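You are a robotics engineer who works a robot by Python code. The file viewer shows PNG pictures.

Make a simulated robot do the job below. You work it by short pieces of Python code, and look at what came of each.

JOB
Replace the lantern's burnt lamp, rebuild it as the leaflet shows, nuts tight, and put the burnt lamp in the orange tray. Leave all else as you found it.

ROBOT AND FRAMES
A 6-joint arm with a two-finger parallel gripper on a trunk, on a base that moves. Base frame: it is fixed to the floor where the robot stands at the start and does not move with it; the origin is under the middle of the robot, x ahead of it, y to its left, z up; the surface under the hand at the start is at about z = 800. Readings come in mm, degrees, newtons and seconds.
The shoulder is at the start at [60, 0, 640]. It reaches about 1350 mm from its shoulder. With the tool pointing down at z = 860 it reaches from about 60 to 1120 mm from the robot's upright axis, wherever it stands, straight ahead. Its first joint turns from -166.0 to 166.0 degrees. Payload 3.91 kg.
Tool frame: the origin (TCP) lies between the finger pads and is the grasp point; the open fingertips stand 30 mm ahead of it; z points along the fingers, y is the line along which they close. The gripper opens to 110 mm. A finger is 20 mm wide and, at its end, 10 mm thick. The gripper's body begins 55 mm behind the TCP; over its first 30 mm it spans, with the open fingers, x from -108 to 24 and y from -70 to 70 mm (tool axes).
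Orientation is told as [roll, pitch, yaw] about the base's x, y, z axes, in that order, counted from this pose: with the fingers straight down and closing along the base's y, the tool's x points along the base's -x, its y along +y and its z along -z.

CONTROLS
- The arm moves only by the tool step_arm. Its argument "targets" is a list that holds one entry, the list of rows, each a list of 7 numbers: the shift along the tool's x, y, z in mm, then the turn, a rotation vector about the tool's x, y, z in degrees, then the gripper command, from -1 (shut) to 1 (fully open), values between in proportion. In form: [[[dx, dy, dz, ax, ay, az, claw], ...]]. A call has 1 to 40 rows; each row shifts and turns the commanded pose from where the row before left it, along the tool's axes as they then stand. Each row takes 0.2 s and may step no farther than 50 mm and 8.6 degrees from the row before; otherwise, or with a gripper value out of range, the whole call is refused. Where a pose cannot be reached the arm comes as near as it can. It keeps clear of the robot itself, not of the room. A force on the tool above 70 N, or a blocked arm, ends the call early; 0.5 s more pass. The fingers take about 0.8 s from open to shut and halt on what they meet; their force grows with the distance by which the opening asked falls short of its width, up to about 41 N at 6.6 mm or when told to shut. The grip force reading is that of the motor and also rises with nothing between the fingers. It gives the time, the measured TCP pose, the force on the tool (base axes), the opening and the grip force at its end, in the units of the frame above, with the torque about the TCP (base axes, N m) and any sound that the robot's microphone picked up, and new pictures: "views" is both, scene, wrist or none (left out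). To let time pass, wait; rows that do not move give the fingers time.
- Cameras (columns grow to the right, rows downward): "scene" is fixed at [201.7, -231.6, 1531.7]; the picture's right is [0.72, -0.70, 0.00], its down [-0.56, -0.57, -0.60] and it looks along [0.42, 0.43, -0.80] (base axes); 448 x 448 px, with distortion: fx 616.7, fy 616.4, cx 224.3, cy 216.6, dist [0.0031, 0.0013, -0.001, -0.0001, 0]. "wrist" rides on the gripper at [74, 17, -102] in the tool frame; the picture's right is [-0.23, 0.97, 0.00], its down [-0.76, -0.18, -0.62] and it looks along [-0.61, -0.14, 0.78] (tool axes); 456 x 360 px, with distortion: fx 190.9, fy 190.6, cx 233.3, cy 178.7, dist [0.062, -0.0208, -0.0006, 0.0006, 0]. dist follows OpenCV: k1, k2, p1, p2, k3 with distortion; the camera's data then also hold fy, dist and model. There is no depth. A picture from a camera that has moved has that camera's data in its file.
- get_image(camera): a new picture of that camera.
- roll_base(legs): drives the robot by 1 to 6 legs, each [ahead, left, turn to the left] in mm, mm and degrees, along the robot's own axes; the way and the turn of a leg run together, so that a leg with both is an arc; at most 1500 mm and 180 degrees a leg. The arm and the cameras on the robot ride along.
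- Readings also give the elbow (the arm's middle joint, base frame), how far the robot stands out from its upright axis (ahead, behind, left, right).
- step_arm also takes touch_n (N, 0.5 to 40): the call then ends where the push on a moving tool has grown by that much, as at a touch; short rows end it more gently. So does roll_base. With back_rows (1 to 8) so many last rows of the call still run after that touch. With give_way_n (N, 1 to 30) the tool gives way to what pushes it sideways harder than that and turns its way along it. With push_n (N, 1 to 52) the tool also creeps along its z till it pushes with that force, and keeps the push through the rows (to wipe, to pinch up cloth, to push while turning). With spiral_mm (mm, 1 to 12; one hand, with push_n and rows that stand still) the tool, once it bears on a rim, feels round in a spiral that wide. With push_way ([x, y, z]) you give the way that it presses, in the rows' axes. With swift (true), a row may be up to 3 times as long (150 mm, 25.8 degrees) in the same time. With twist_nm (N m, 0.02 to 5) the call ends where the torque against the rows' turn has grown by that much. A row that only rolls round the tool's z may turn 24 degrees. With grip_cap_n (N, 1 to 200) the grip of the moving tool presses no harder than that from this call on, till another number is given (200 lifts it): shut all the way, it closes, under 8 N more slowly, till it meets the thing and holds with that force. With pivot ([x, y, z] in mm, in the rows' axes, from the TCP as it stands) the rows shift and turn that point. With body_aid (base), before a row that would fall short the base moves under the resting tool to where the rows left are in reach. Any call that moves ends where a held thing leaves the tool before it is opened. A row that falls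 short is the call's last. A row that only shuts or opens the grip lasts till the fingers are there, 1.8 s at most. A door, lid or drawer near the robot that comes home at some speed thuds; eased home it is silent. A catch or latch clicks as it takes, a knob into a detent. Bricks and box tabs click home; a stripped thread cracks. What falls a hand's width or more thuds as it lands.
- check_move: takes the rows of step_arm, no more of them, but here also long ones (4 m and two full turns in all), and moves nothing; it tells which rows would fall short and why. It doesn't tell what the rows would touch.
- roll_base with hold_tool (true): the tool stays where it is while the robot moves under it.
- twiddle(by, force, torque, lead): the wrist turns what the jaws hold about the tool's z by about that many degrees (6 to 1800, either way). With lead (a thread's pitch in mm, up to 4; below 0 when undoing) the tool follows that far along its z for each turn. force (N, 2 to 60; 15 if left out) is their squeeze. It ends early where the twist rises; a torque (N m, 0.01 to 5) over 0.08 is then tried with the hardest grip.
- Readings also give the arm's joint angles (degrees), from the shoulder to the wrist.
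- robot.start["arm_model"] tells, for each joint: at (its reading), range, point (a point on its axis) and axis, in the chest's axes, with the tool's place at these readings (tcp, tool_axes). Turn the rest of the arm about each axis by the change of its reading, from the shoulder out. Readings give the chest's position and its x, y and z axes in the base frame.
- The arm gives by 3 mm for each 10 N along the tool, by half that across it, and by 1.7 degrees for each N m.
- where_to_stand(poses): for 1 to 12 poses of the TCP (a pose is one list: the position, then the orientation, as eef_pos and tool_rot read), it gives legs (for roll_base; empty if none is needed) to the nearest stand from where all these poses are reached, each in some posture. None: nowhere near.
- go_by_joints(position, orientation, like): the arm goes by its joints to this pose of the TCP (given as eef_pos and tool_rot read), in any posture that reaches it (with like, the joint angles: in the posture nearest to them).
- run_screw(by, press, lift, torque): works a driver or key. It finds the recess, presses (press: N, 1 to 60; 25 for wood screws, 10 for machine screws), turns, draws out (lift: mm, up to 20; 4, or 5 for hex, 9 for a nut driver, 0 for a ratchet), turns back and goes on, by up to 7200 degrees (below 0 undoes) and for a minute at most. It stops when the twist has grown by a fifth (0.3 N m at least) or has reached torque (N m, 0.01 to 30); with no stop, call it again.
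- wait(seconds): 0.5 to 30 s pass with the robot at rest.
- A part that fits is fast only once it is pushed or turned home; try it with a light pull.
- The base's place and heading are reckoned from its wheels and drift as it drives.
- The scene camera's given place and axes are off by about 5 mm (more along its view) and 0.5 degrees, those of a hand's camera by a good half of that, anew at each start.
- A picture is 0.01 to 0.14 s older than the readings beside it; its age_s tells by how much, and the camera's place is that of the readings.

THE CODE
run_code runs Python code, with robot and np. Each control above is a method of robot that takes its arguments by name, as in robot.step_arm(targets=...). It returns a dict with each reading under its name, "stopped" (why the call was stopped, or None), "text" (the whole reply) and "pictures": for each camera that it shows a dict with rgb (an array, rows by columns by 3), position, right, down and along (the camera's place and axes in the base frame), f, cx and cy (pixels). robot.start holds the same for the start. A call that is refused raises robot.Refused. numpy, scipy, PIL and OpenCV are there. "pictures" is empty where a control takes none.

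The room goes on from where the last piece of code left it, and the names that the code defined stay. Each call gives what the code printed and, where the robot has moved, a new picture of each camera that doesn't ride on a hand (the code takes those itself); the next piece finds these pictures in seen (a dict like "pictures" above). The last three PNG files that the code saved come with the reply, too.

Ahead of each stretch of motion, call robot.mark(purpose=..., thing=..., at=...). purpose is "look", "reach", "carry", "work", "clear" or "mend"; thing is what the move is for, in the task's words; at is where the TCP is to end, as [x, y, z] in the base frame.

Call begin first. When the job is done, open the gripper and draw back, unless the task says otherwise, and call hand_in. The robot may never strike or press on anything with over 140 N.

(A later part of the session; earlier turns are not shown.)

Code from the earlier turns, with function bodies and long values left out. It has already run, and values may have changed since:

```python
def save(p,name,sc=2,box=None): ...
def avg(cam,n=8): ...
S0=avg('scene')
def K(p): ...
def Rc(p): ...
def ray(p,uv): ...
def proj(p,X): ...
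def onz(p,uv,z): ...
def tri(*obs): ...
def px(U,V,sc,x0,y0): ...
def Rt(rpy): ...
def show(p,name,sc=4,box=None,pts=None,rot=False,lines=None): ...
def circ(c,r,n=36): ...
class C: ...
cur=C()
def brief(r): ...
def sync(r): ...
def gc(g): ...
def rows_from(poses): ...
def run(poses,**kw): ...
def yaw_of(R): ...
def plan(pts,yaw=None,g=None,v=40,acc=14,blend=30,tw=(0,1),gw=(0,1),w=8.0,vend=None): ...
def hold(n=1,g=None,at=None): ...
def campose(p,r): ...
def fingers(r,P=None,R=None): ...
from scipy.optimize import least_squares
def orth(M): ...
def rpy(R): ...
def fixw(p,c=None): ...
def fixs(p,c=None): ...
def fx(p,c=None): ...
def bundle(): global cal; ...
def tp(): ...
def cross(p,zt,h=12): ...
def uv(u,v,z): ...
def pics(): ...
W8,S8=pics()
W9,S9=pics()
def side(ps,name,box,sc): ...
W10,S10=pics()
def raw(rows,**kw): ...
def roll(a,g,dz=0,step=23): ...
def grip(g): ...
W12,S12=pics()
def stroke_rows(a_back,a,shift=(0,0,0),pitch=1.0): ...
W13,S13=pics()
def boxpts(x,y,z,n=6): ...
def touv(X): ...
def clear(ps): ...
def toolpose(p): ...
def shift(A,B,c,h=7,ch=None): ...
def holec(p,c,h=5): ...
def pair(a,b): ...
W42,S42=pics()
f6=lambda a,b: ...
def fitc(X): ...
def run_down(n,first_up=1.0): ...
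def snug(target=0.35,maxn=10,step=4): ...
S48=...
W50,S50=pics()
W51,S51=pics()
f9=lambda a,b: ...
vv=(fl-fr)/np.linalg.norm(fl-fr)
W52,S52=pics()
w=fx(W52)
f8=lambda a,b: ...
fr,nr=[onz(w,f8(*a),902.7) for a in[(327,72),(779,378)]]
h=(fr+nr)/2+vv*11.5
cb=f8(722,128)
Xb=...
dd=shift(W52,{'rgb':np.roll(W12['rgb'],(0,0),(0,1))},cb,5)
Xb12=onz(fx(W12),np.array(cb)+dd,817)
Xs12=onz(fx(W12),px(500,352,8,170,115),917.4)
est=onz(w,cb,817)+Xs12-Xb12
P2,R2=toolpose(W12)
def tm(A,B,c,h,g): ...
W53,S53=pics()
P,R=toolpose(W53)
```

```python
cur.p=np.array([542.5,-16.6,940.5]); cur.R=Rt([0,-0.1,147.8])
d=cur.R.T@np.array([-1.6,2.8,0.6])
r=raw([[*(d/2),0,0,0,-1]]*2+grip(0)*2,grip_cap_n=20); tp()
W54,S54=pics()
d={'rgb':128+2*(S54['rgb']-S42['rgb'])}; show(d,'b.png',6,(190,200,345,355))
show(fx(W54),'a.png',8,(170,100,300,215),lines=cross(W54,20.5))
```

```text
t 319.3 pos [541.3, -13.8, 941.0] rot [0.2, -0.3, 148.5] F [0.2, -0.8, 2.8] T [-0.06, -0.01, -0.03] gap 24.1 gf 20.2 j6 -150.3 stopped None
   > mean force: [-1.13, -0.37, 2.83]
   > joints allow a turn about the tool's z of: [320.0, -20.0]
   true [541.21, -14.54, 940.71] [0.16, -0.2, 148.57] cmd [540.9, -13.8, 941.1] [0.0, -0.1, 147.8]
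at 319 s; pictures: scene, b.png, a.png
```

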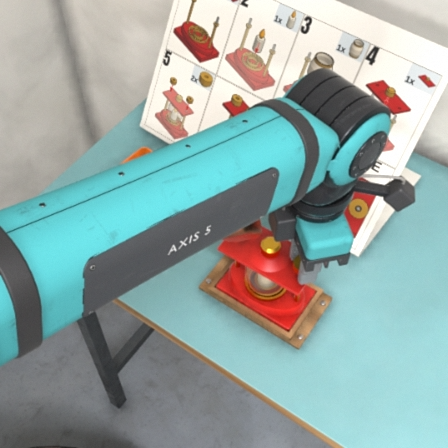

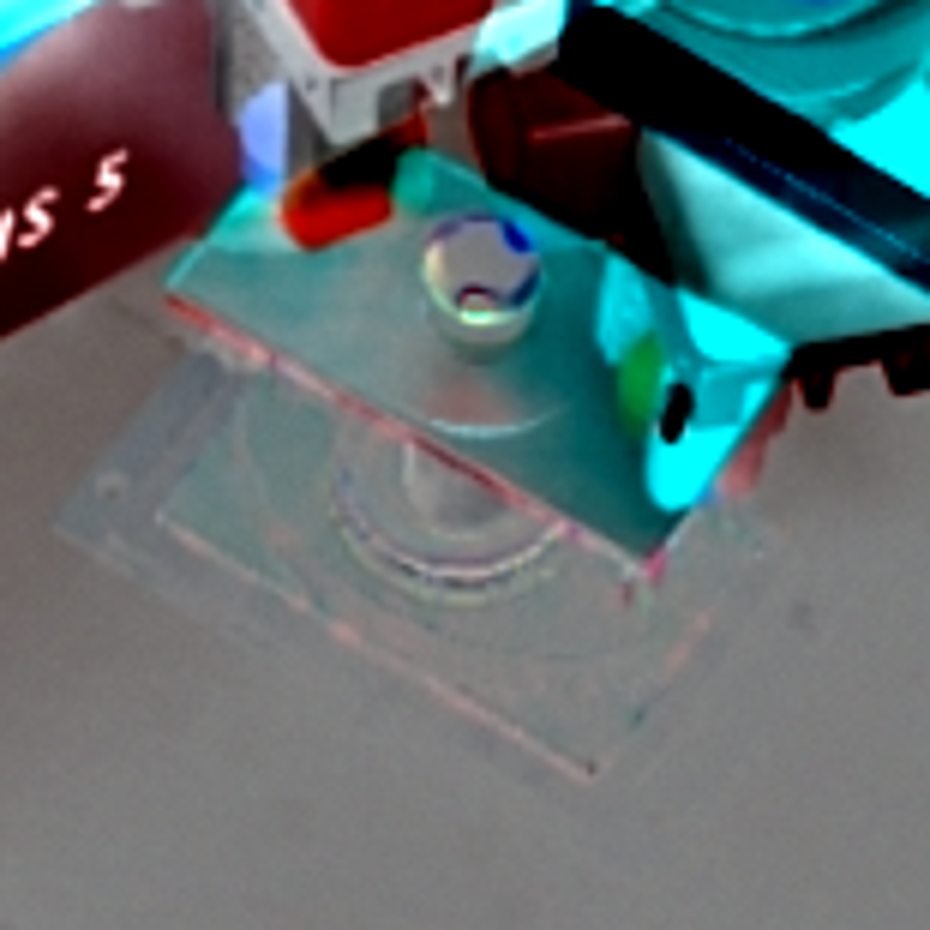

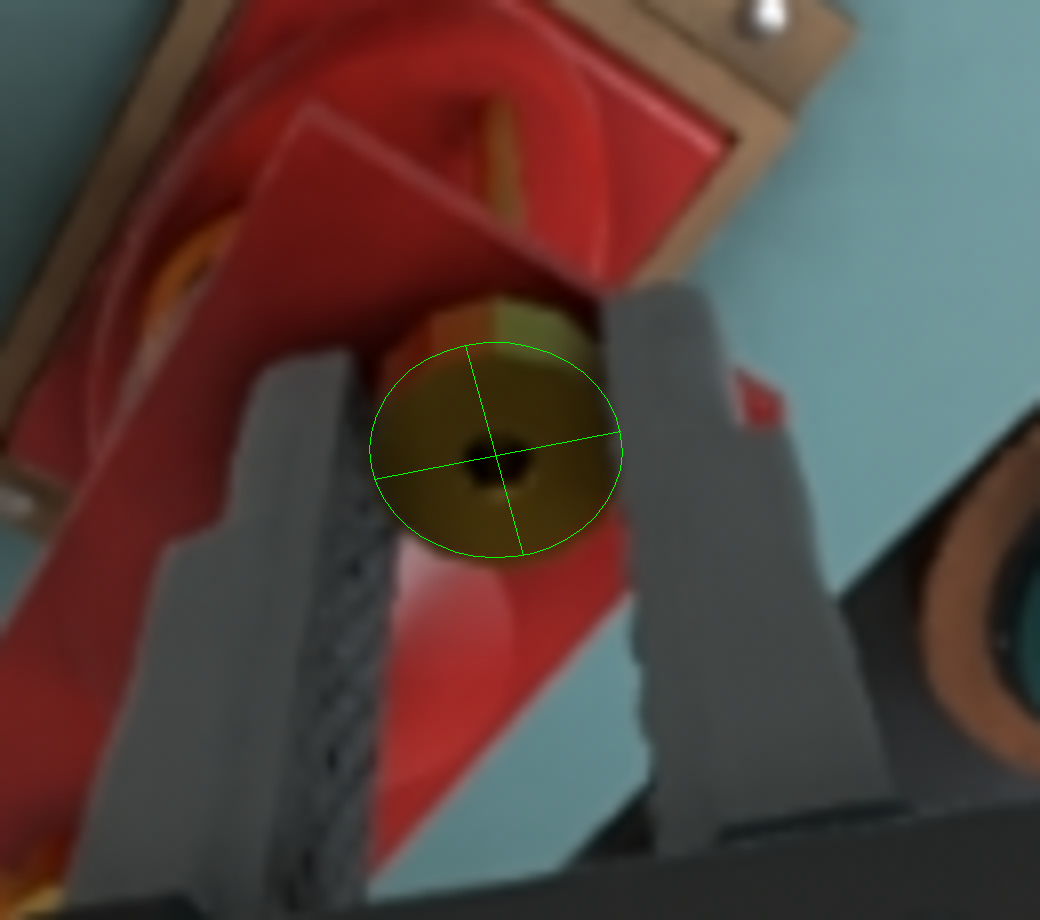

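```python
d=cur.R.T@np.array([-0.2,0.3,0])
r=raw([[*d,0,0,5,-1]]+roll(303,0,dz=0,step=18),push_n=3,twist_nm=0.15)
SS=[avg('scene',4)]
if not r['stopped']:
    for i in range(5):
        back=-(cur.r['joint angles'][-1]+152)
        up=0.3 if i==0 else (0.0 if cur.r['eef_pos'][2]>938.3 else 0.7)
        r=raw(grip(32)+roll(back,32,dz=-up)+grip(0))
        if r['stopped'] or np.linalg.norm(r['contact_force'])>8 or r['finger_gap']<21: print('halt'); break
        r=raw(roll(310,0,dz=0.86,step=23 if i<3 else 16),twist_nm=0.15); SS.append(avg('scene',4))
        if r['stopped'] or np.linalg.norm(r['contact_force'])>8: break
tp()
W55,S55=pics()
show(fx(W55),'a.png',8,(170,115,300,225),lines=cross(W55,20.5))
side(SS+[S0],'c.png',(286,245,320,285),6)
```

```text
t 324.0 pos [540.4, -13.1, 939.2] rot [0.1, -0.2, -159.4] F [-0.2, -1.1, 2.7] T [0.01, 0.01, 0.04] gap 24.1 gf 20.5 j6 157.8 stopped None
   > joints allow a turn about the tool's z of: [10.0, -330.0]
t 328.3 pos [539.0, -13.2, 937.8] rot [0.0, -0.1, 150.8] F [1.4, 0.9, -0.5] T [0.02, -0.05, -0.06] gap 24.4 gf 19.2 j6 -152.5 stopped None
   > joints allow a turn about the tool's z of: [320.0, -20.0]
t 331.8 pos [541.0, -14.8, 937.6] rot [-0.1, -0.1, -159.3] F [1.3, -2.9, -0.5] T [0.02, -0.05, 0.05] gap 24.3 gf 18.4 j6 157.7 stopped None
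   > joints allow a turn about the tool's z of: [10.0, -330.0]
t 336.4 pos [539.4, -13.9, 937.3] rot [-0.1, -0.2, 150.1] F [-0.1, -1.6, 0.0] T [0.0, 0.03, -0.01] gap 23.5 gf 18.4 j6 -151.8 stopped None
   > joints allow a turn about the tool's z of: [320.0, -20.0]
t 340.1 pos [540.3, -13.7, 936.8] rot [-0.1, -0.1, -159.7] F [0.6, -1.2, 0.9] T [-0.04, -0.08, 0.03] gap 23.5 gf 18.5 j6 158.1 stopped None
   > joints allow a turn about the tool's z of: [10.0, -330.0]
t 345.1 pos [540.3, -14.3, 934.2] rot [0.1, -0.3, 150.5] F [0.1, -0.2, 0.9] T [-0.01, -0.06, -0.01] gap 24.2 gf 17.3 j6 -152.3 stopped None
   > joints allow a turn about the tool's z of: [320.0, -20.0]
t 347.5 pos [539.3, -13.6, 936.4] rot [0.2, 0.7, -11.8] F [0.2, -1.4, 0.4] T [-0.04, -0.06, 0.03] gap 23.8 gf 19.6 j6 10.0 stopped stopped in row 10: the torque grew by the amount asked; the commanded pose is now the measured one
   > joints allow a turn about the tool's z of: [160.0, -180.0]
   > stopped in row 10: the torque grew by the amount asked; the commanded pose is now the measured one
   true [540.81, -13.29, 936.92] [0.17, 0.65, -11.71] cmd [539.3, -13.6, 936.4] [0.2, 0.7, -11.8]
at 347 s; pictures: scene, a.png, c.png
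```

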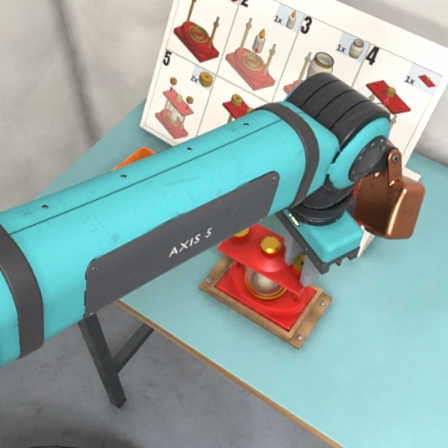

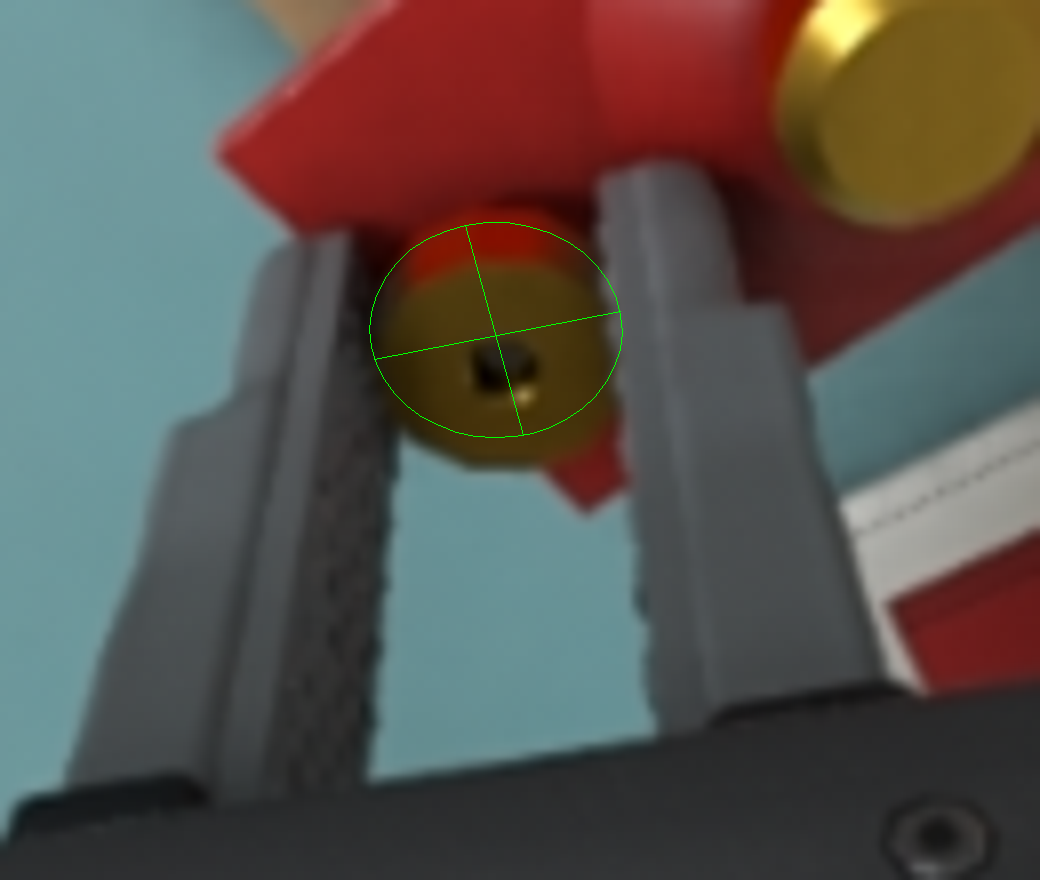

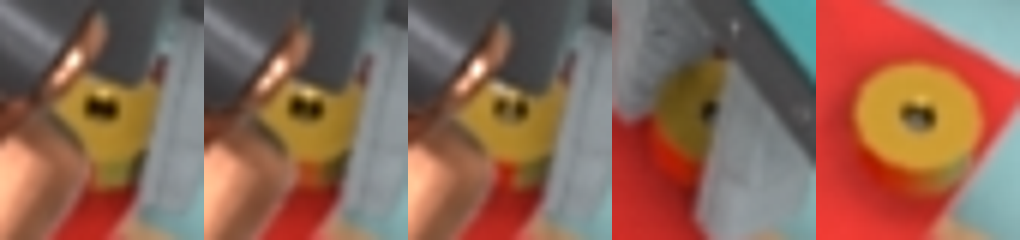

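```python
r=raw(grip(33)); tp()
W56,S56=pics(); P,R=toolpose(W56); print(P,rpy(R))
show(fx(W56),'a.png',8,(170,115,300,225),lines=cross(W56,P[2]-917.3))
d={'rgb':128+2*(S56['rgb']-S8['rgb'])}; show(d,'b.png',6,(190,200,345,355))
side([S8,S55,S56],'c.png',(265,235,335,345),7)
```

```text
t 348.0 pos [539.0, -14.2, 937.6] rot [0.2, 0.7, -11.0] F [-0.5, -3.3, 3.1] T [0.02, 0.01, 0.0] gap 32.1 gf 0.0 j6 9.1 stopped None
   > mean force: [-0.7, -3.06, 3.37]
   > joints allow a turn about the tool's z of: [160.0, -180.0]
   true [538.88, -14.29, 938.8] [0.19, 0.74, -10.92] cmd [539.3, -13.6, 936.4] [0.2, 0.7, -11.8]
[538.95 -14.24 938.08] [  0.19   0.72 -10.96]
at 348 s; pictures: scene, a.png, b.png, c.png
```

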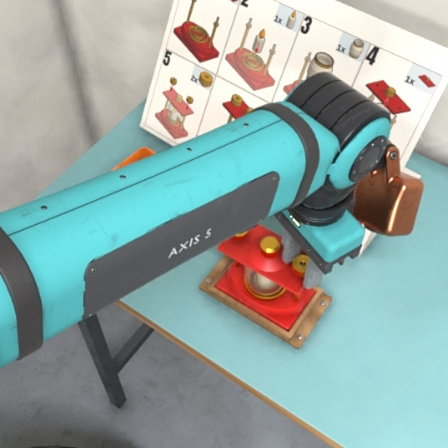

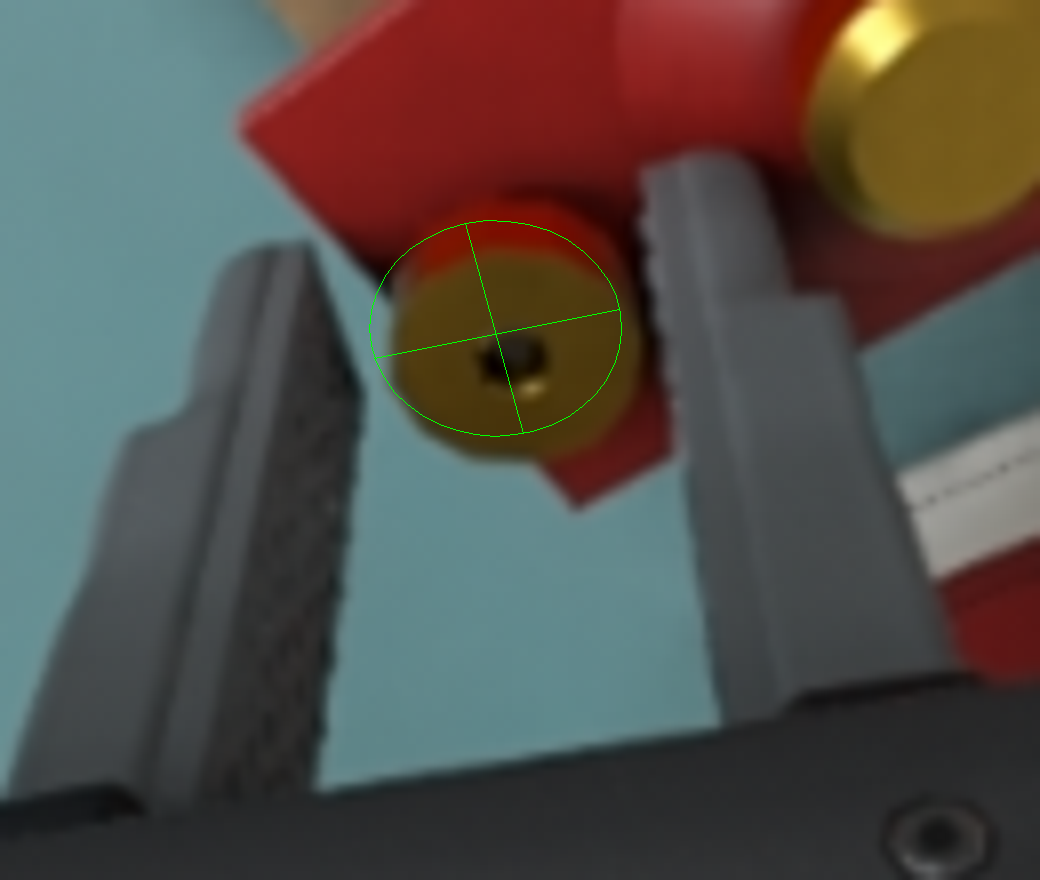

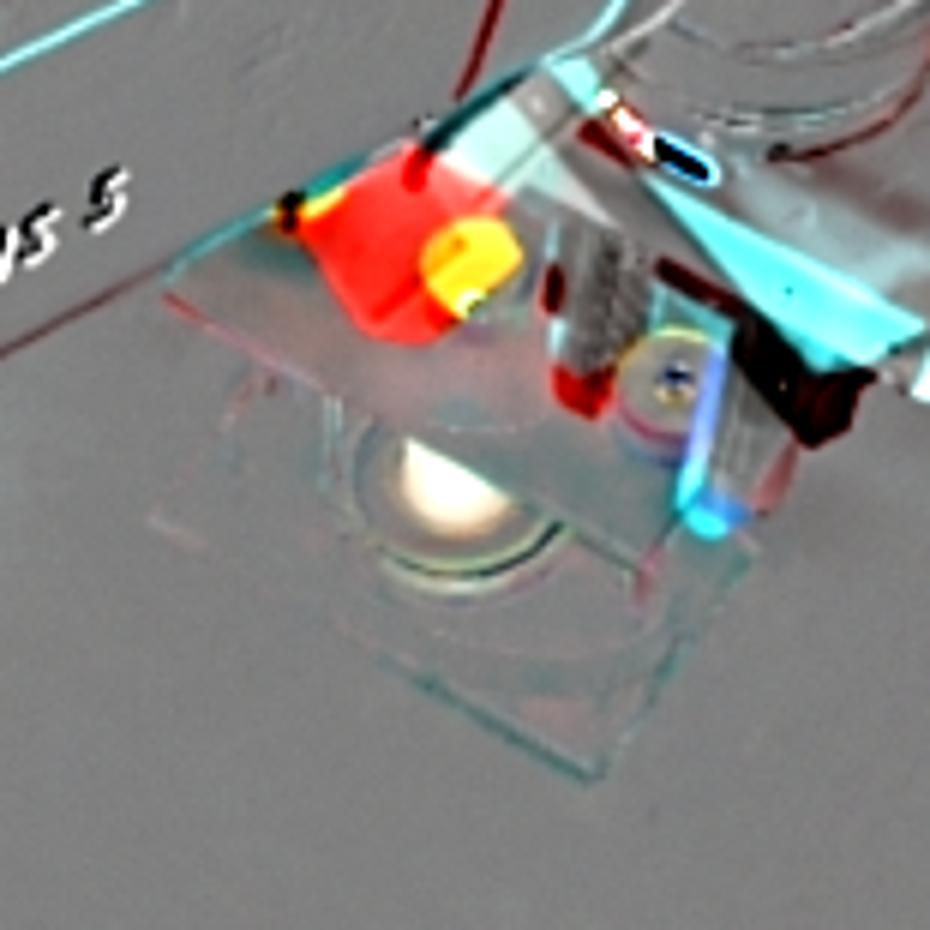

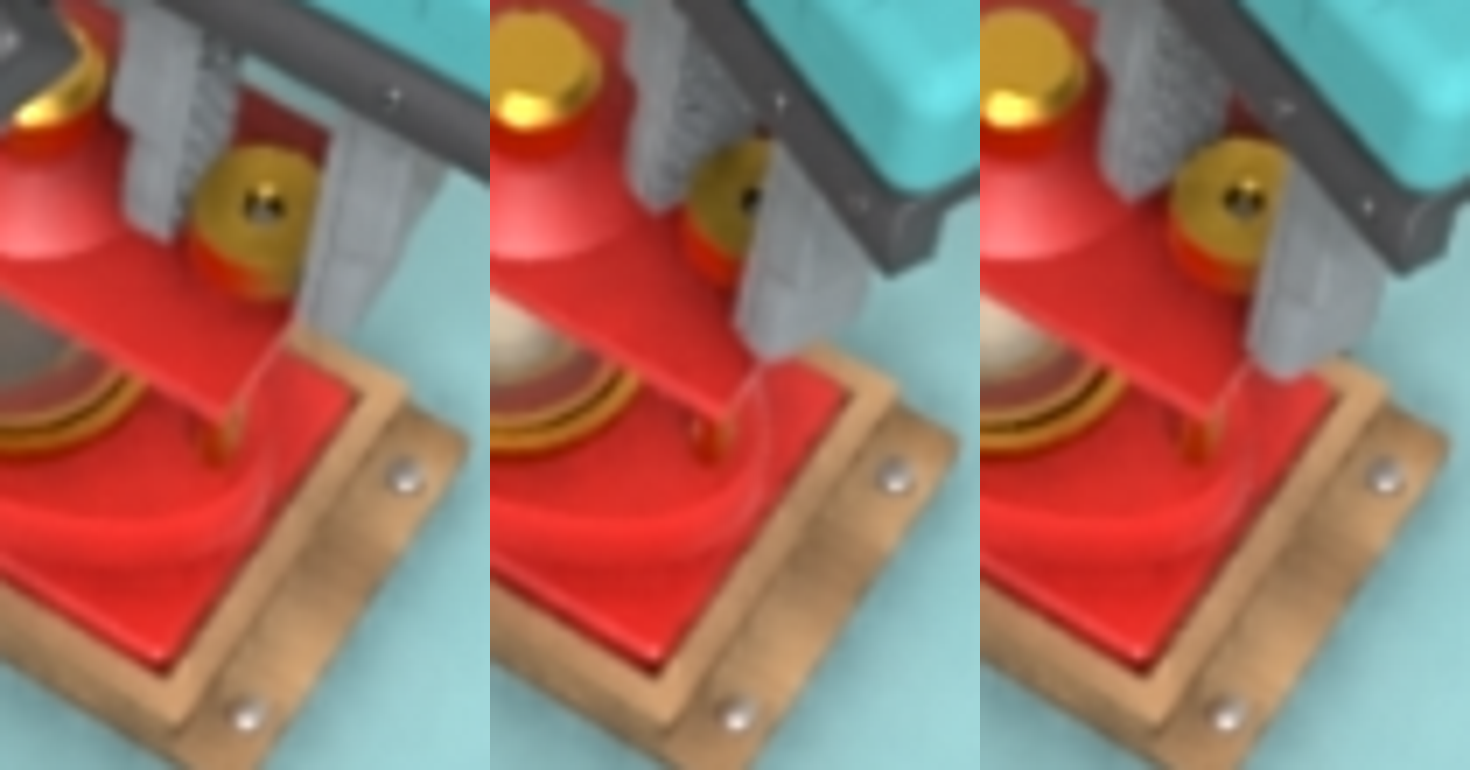

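```python
X=onz(fx(W56),px(513,357,8,170,115),917.3); print(X,X-P)
cur.p=np.array([539.3,-13.4,936.6]); cur.R=Rt([0.18,0.62,-10.9])
robot.mark(purpose='mend',thing='right nut',at=[541,-13.4,940])
q=np.array([541.1,-13.4,940.0]); Q=Rt([0,0,-11.8])
r=run([((cur.p+q)/2+[0,0,.5],Q,33),(q,Q,33),(q,Q,33)]); tp()
W57,S57=pics(); P,R=toolpose(W57); print(P,rpy(R))
show(fx(W57),'a.png',8,(170,115,300,225),lines=cross(W57,P[2]-917.3))
```

```text
[541.72 -13.68 917.3 ] [  2.77   0.56 -20.78]
t 348.8 pos [541.2, -12.3, 938.8] rot [0.0, 0.4, -11.8] F [0.0, 0.4, 0.3] T [0.02, -0.03, 0.01] gap 32.4 gf 0.0 j6 10.4 stopped None
   > joints allow a turn about the tool's z of: [160.0, -180.0]
   true [542.43, -12.41, 940.31] [-0.11, 0.26, -11.87] cmd [541.1, -13.4, 940.0] [0.0, 0.0, -11.8]
[541.69 -12.34 939.4 ] [ -0.05   0.33 -11.84]
at 349 s; pictures: scene, a.png
```

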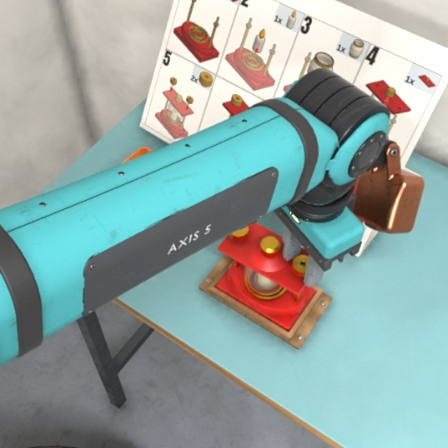

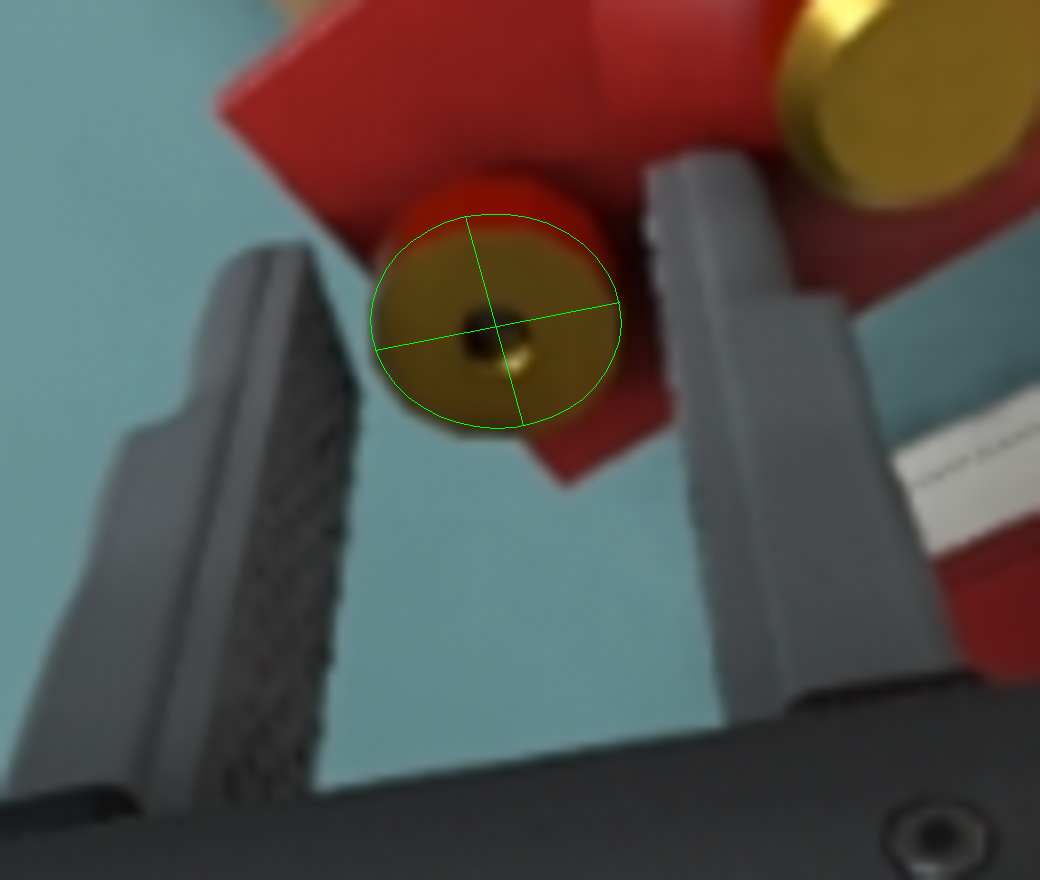

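```python
robot.mark(purpose='work',thing='right nut',at=[541.3,-13,939])
r=raw(grip(0)); 
r=raw(roll(150,0,dz=0.3),twist_nm=0.15)
if not r['stopped']:
    r=raw(grip(32)+roll(-300,32,dz=-0.3)+grip(0),grip_cap_n=32)
    if not r['stopped'] and np.linalg.norm(r['contact_force'])<8:
        rows=[[0,0,a/360,0,0,a,-1] for a in [11]+[22]*7+[15,9]+[5]*22]
        r=raw(rows,twist_nm=0.22)
tp()
W58,S58=pics(); P,R=toolpose(W58)
show(fx(W58),'a.png',8,(170,115,300,225),lines=cross(W58,P[2]-916.2))
side([S8,S58],'c.png',(245,225,335,345),7)
```

```text
t 349.5 pos [541.1, -13.6, 939.3] rot [-0.2, 0.0, -12.0] F [1.0, -1.2, 0.1] T [0.04, 0.06, -0.01] gap 23.5 gf 19.5 j6 10.3 stopped None
   > mean force: [0.11, -0.54, 0.11]
   > joints allow a turn about the tool's z of: [160.0, -180.0]
t 351.7 pos [541.1, -13.5, 938.9] rot [0.1, 0.1, -162.1] F [-2.3, 0.9, 0.0] T [0.01, 0.09, 0.04] gap 23.5 gf 18.7 j6 160.4 stopped None
   > joints allow a turn about the tool's z of: [10.0, -330.0]
t 356.3 pos [541.2, -13.3, 938.9] rot [0.2, 0.1, 137.9] F [0.4, 0.0, -1.1] T [-0.04, -0.04, -0.03] gap 23.3 gf 32.2 j6 -139.3 stopped None
   > joints allow a turn about the tool's z of: [310.0, -30.0]
t 361.3 pos [540.8, -13.4, 938.3] rot [0.0, 0.0, -93.4] F [-0.8, -1.3, -0.3] T [-0.02, -0.06, -0.14] gap 23.3 gf 32.0 j6 91.7 stopped stopped in row 19: the torque grew by the amount asked; the commanded pose is now the measured one
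   > joints allow a turn about the tool's z of: [80.0, -260.0]
   > stopped in row 19: the torque grew by the amount asked; the commanded pose is now the measured one
   true [541.75, -12.57, 940.39] [-0.16, -0.03, -93.2] cmd [540.8, -13.4, 938.3] [0.0, 0.0, -93.4]
at 361 s; pictures: scene, a.png, c.png
```

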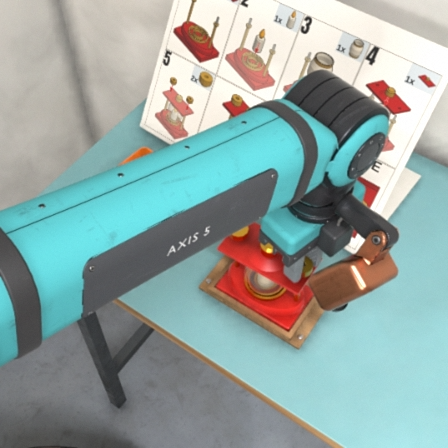

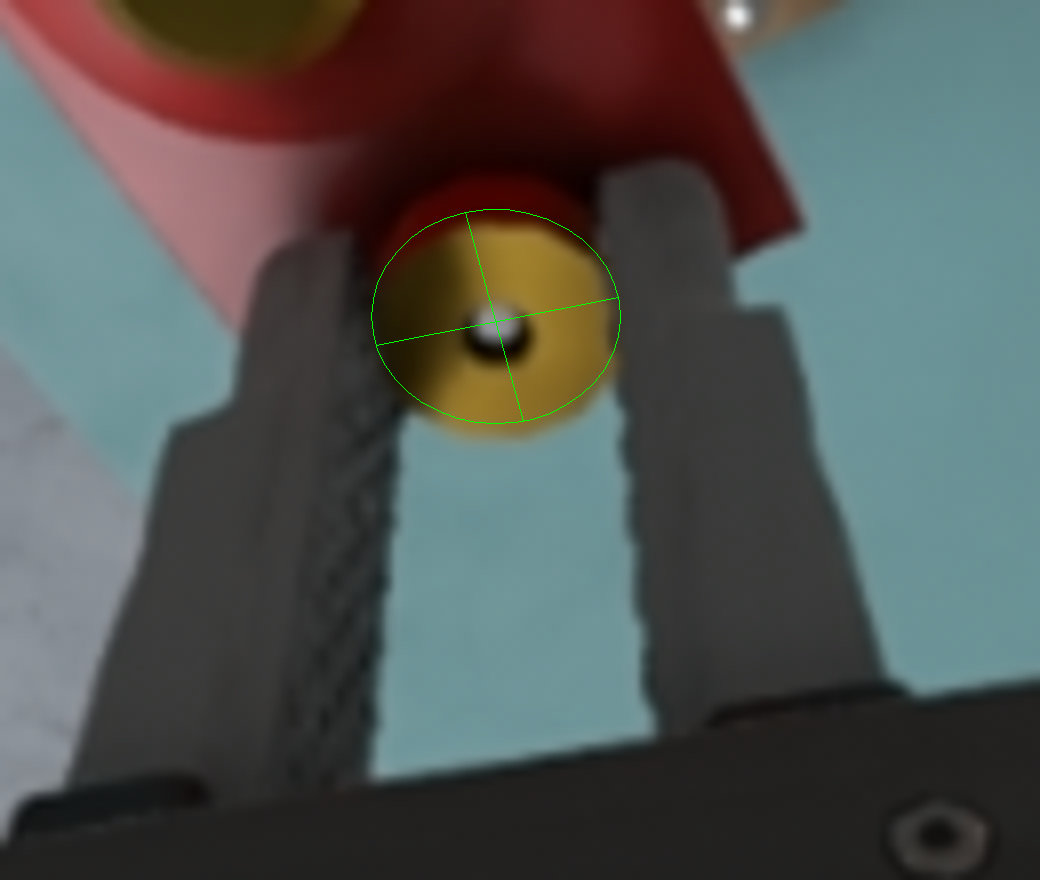

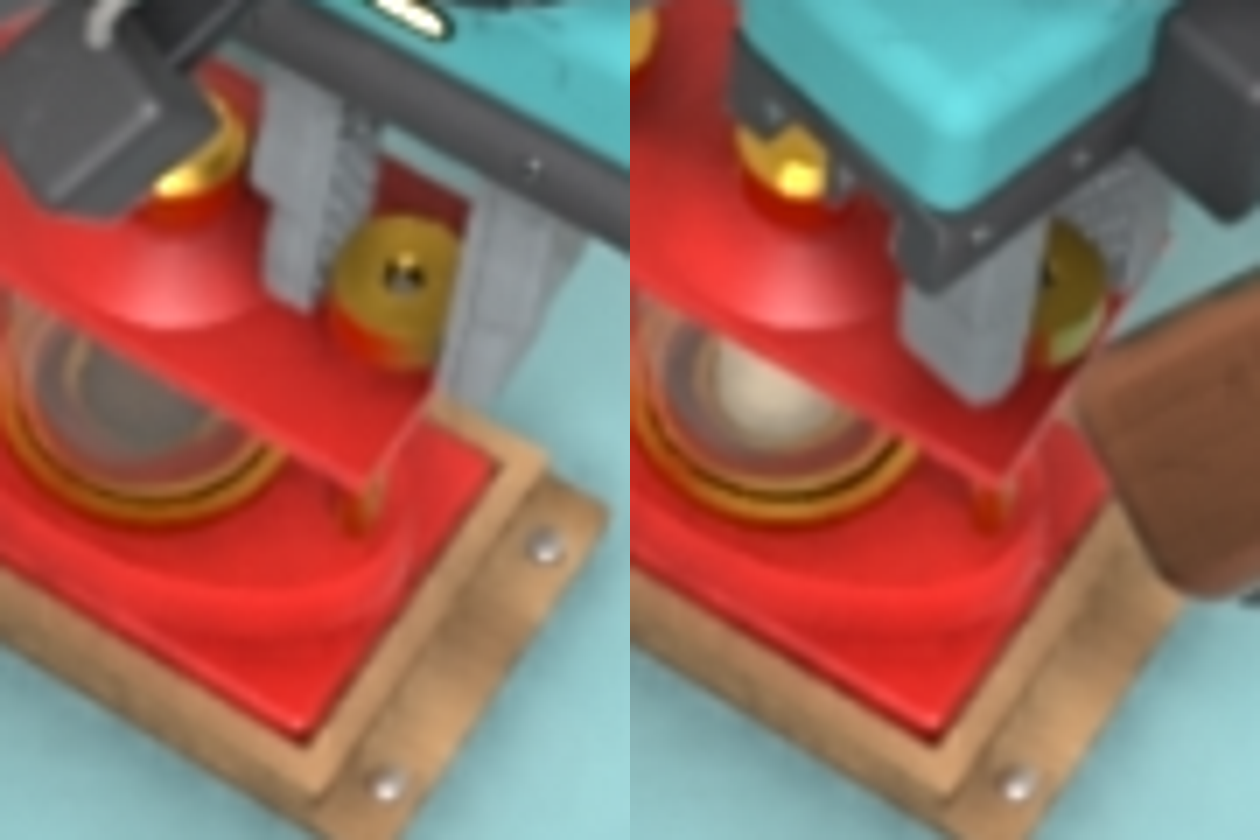

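```python
r=raw([[0,0,0,0,0,2.5,-1]]*8,grip_cap_n=41)
W59,S59=pics()
side([W58,W59],'a.png',(205,125,260,180),12)
```

```text
t 363.3 pos [541.0, -13.4, 938.4] rot [-0.3, -0.2, -112.0] F [-2.3, 0.7, 0.1] T [0.01, 0.03, 0.46] gap 23.3 gf 41.2 j6 110.4 stopped None
   > joints allow a turn about the tool's z of: [60.0, -280.0]
at 363 s; pictures: scene, a.png
```

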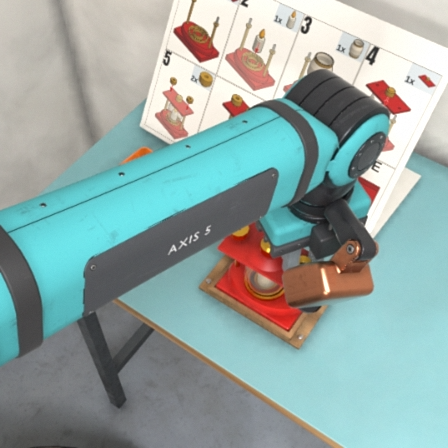

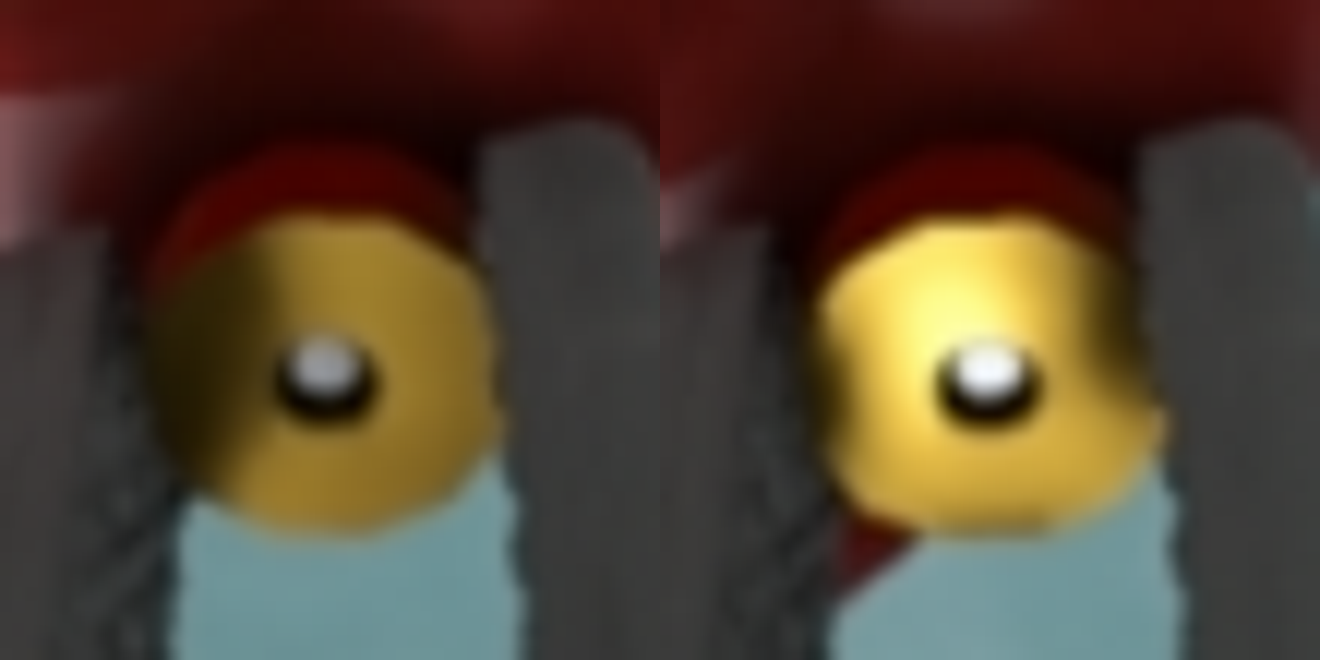

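```python
cur.p=np.array([541.0,-13.3,938.6]); cur.R=Rt([-0.1,-0.05,-113])
robot.mark(purpose='clear',thing='lantern',at=[505,130,1055])
r=run([(cur.p+[0,0,0.6],cur.R,33)],grip_cap_n=200)
ps=plan([(541,-13.3,1010),(505,130,1055)],g=110,gw=(.2,.8),blend=35,v=36,acc=10)
assert clear(ps)>12
r=run(ps)
W60,S60=pics()
show(S60,'a.png',2.5); side([S0,S60],'b.png',(195,205,340,352),5); show(W60,'c.png',2.5)
for n,c in(('nutL',px(342,200,7,190,200)),('nutR',px(791,452,7,190,200)),('knob',px(561,313,7,190,200)),('plateNR',px(757,650,7,190,200)),('leaflet',(358,250))): print(n,shift(S0,S60,c,7))
print('tray',shift(S0,S50,(154,234),7),shift(S0,S50,(98,187),6))
```

```text
t 363.9 pos [540.7, -13.5, 938.3] rot [-0.6, -0.1, -112.6] F [-0.2, 0.1, -0.9] T [-0.03, -0.02, -0.04] gap 33.3 gf 0.1 j6 111.0 stopped None
   > joints allow a turn about the tool's z of: [60.0, -280.0]
rows 10 clear {'lantern': 70, 'tray': 226, 'leaflet': 134}
t 366.3 pos [506.7, 129.2, 1056.4] rot [-0.2, 0.0, -112.8] F [0.2, -0.2, 0.8] T [0.0, 0.02, 0.02] gap 109.7 gf 0.1 j6 129.0 stopped None
   > joints allow a turn about the tool's z of: [40.0, -300.0]
nutL [-0.01 -0.08]
nutR [-0.24  0.18]
knob [0.13 0.34]
plateNR [0.04 0.22]
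leaflet [-0.    0.01]
tray [-0.   -0.01] [0.03 0.09]
at 366 s; pictures: scene, a.png, b.png, c.png
```

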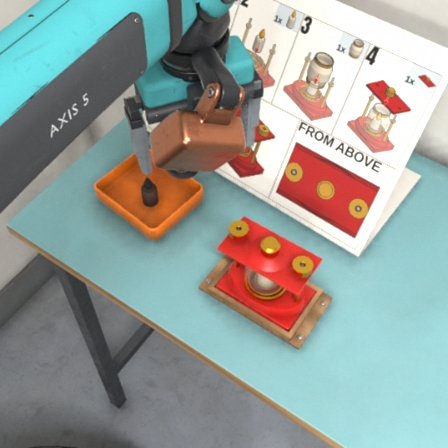

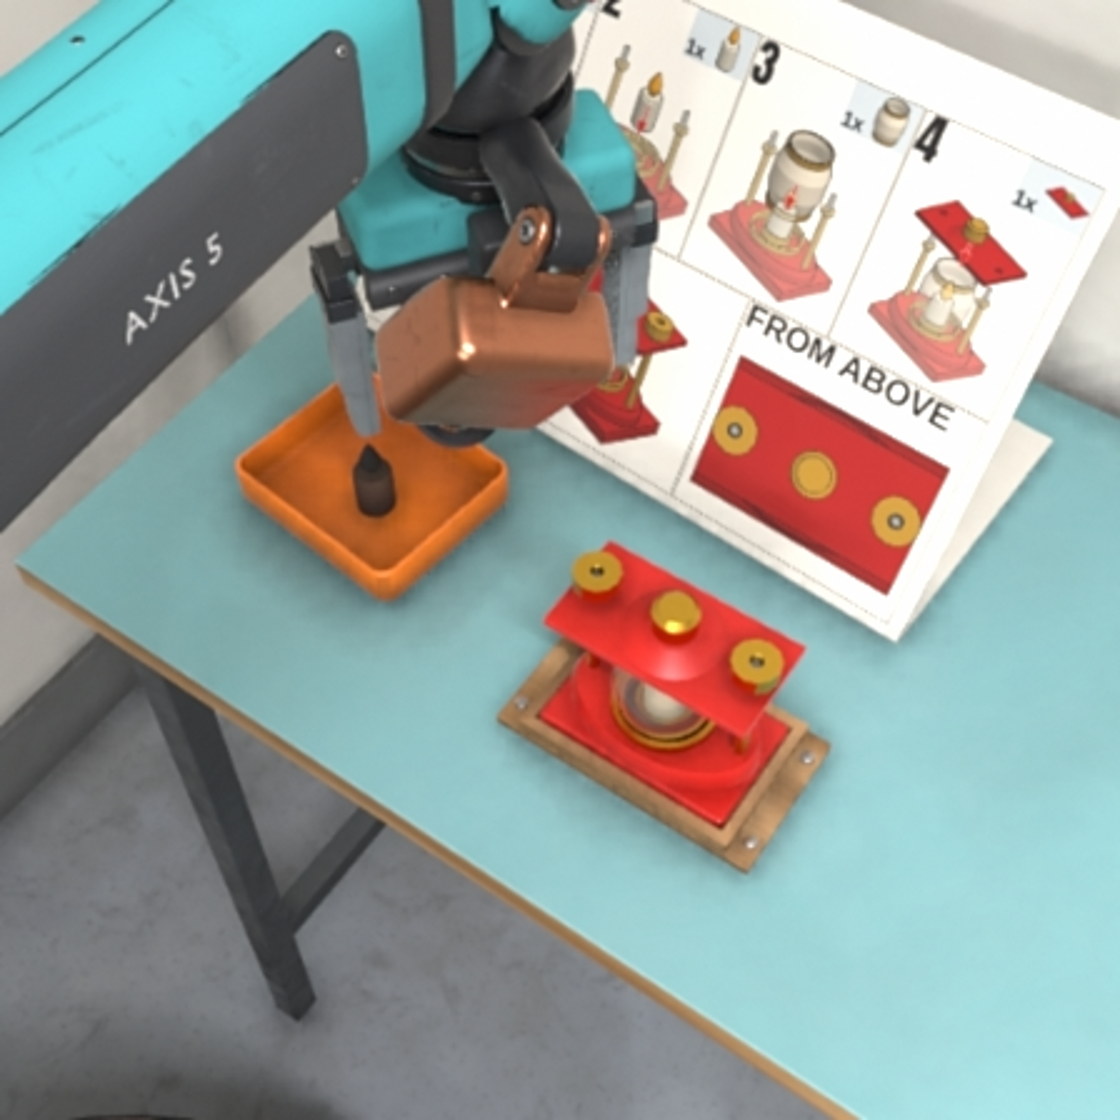

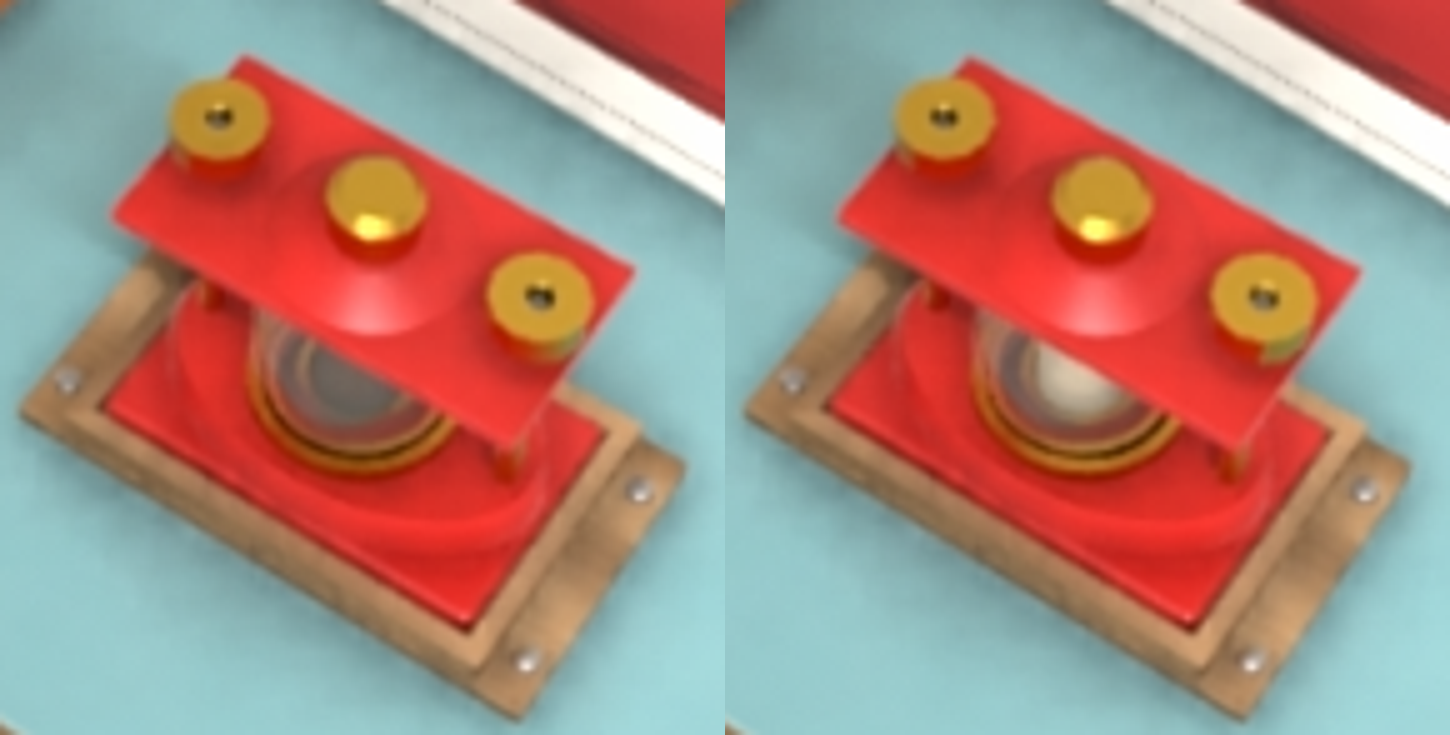

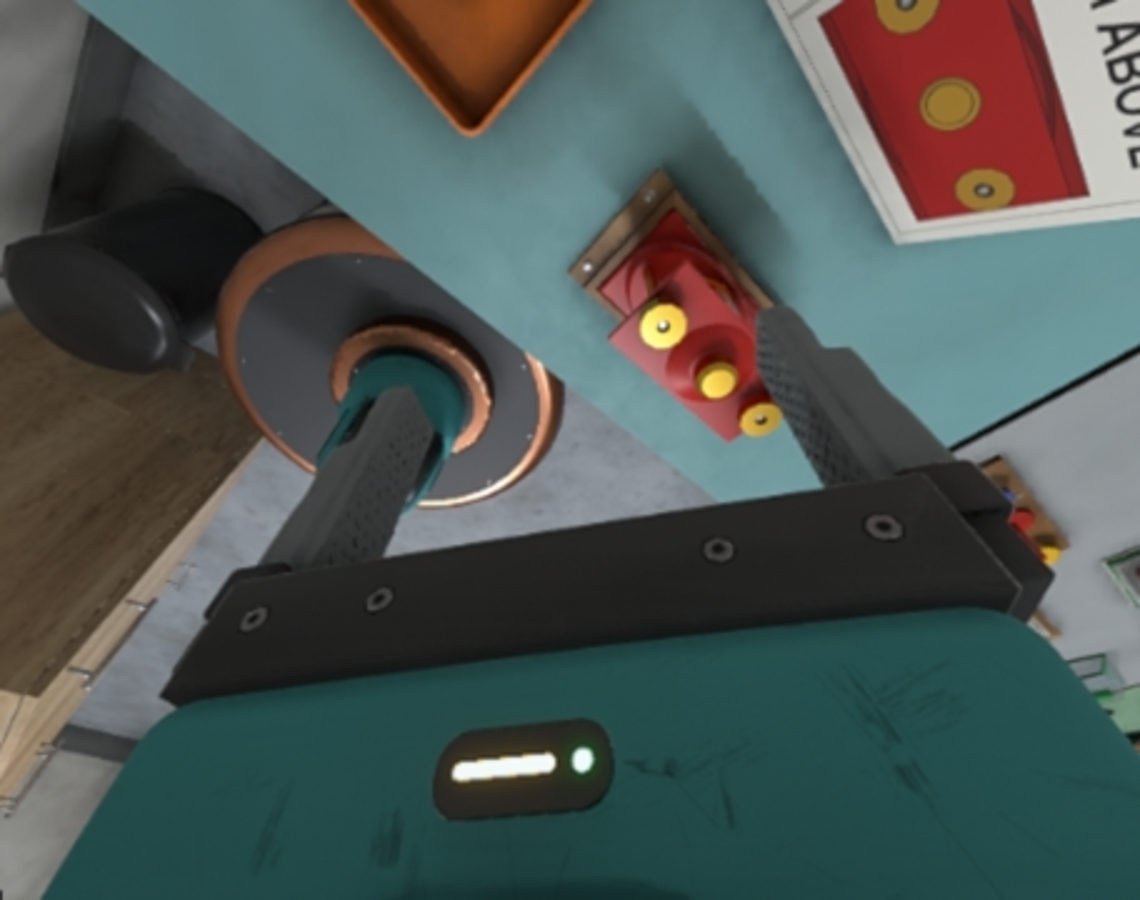

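Request:
hand_in()

```text
Handed in.
```

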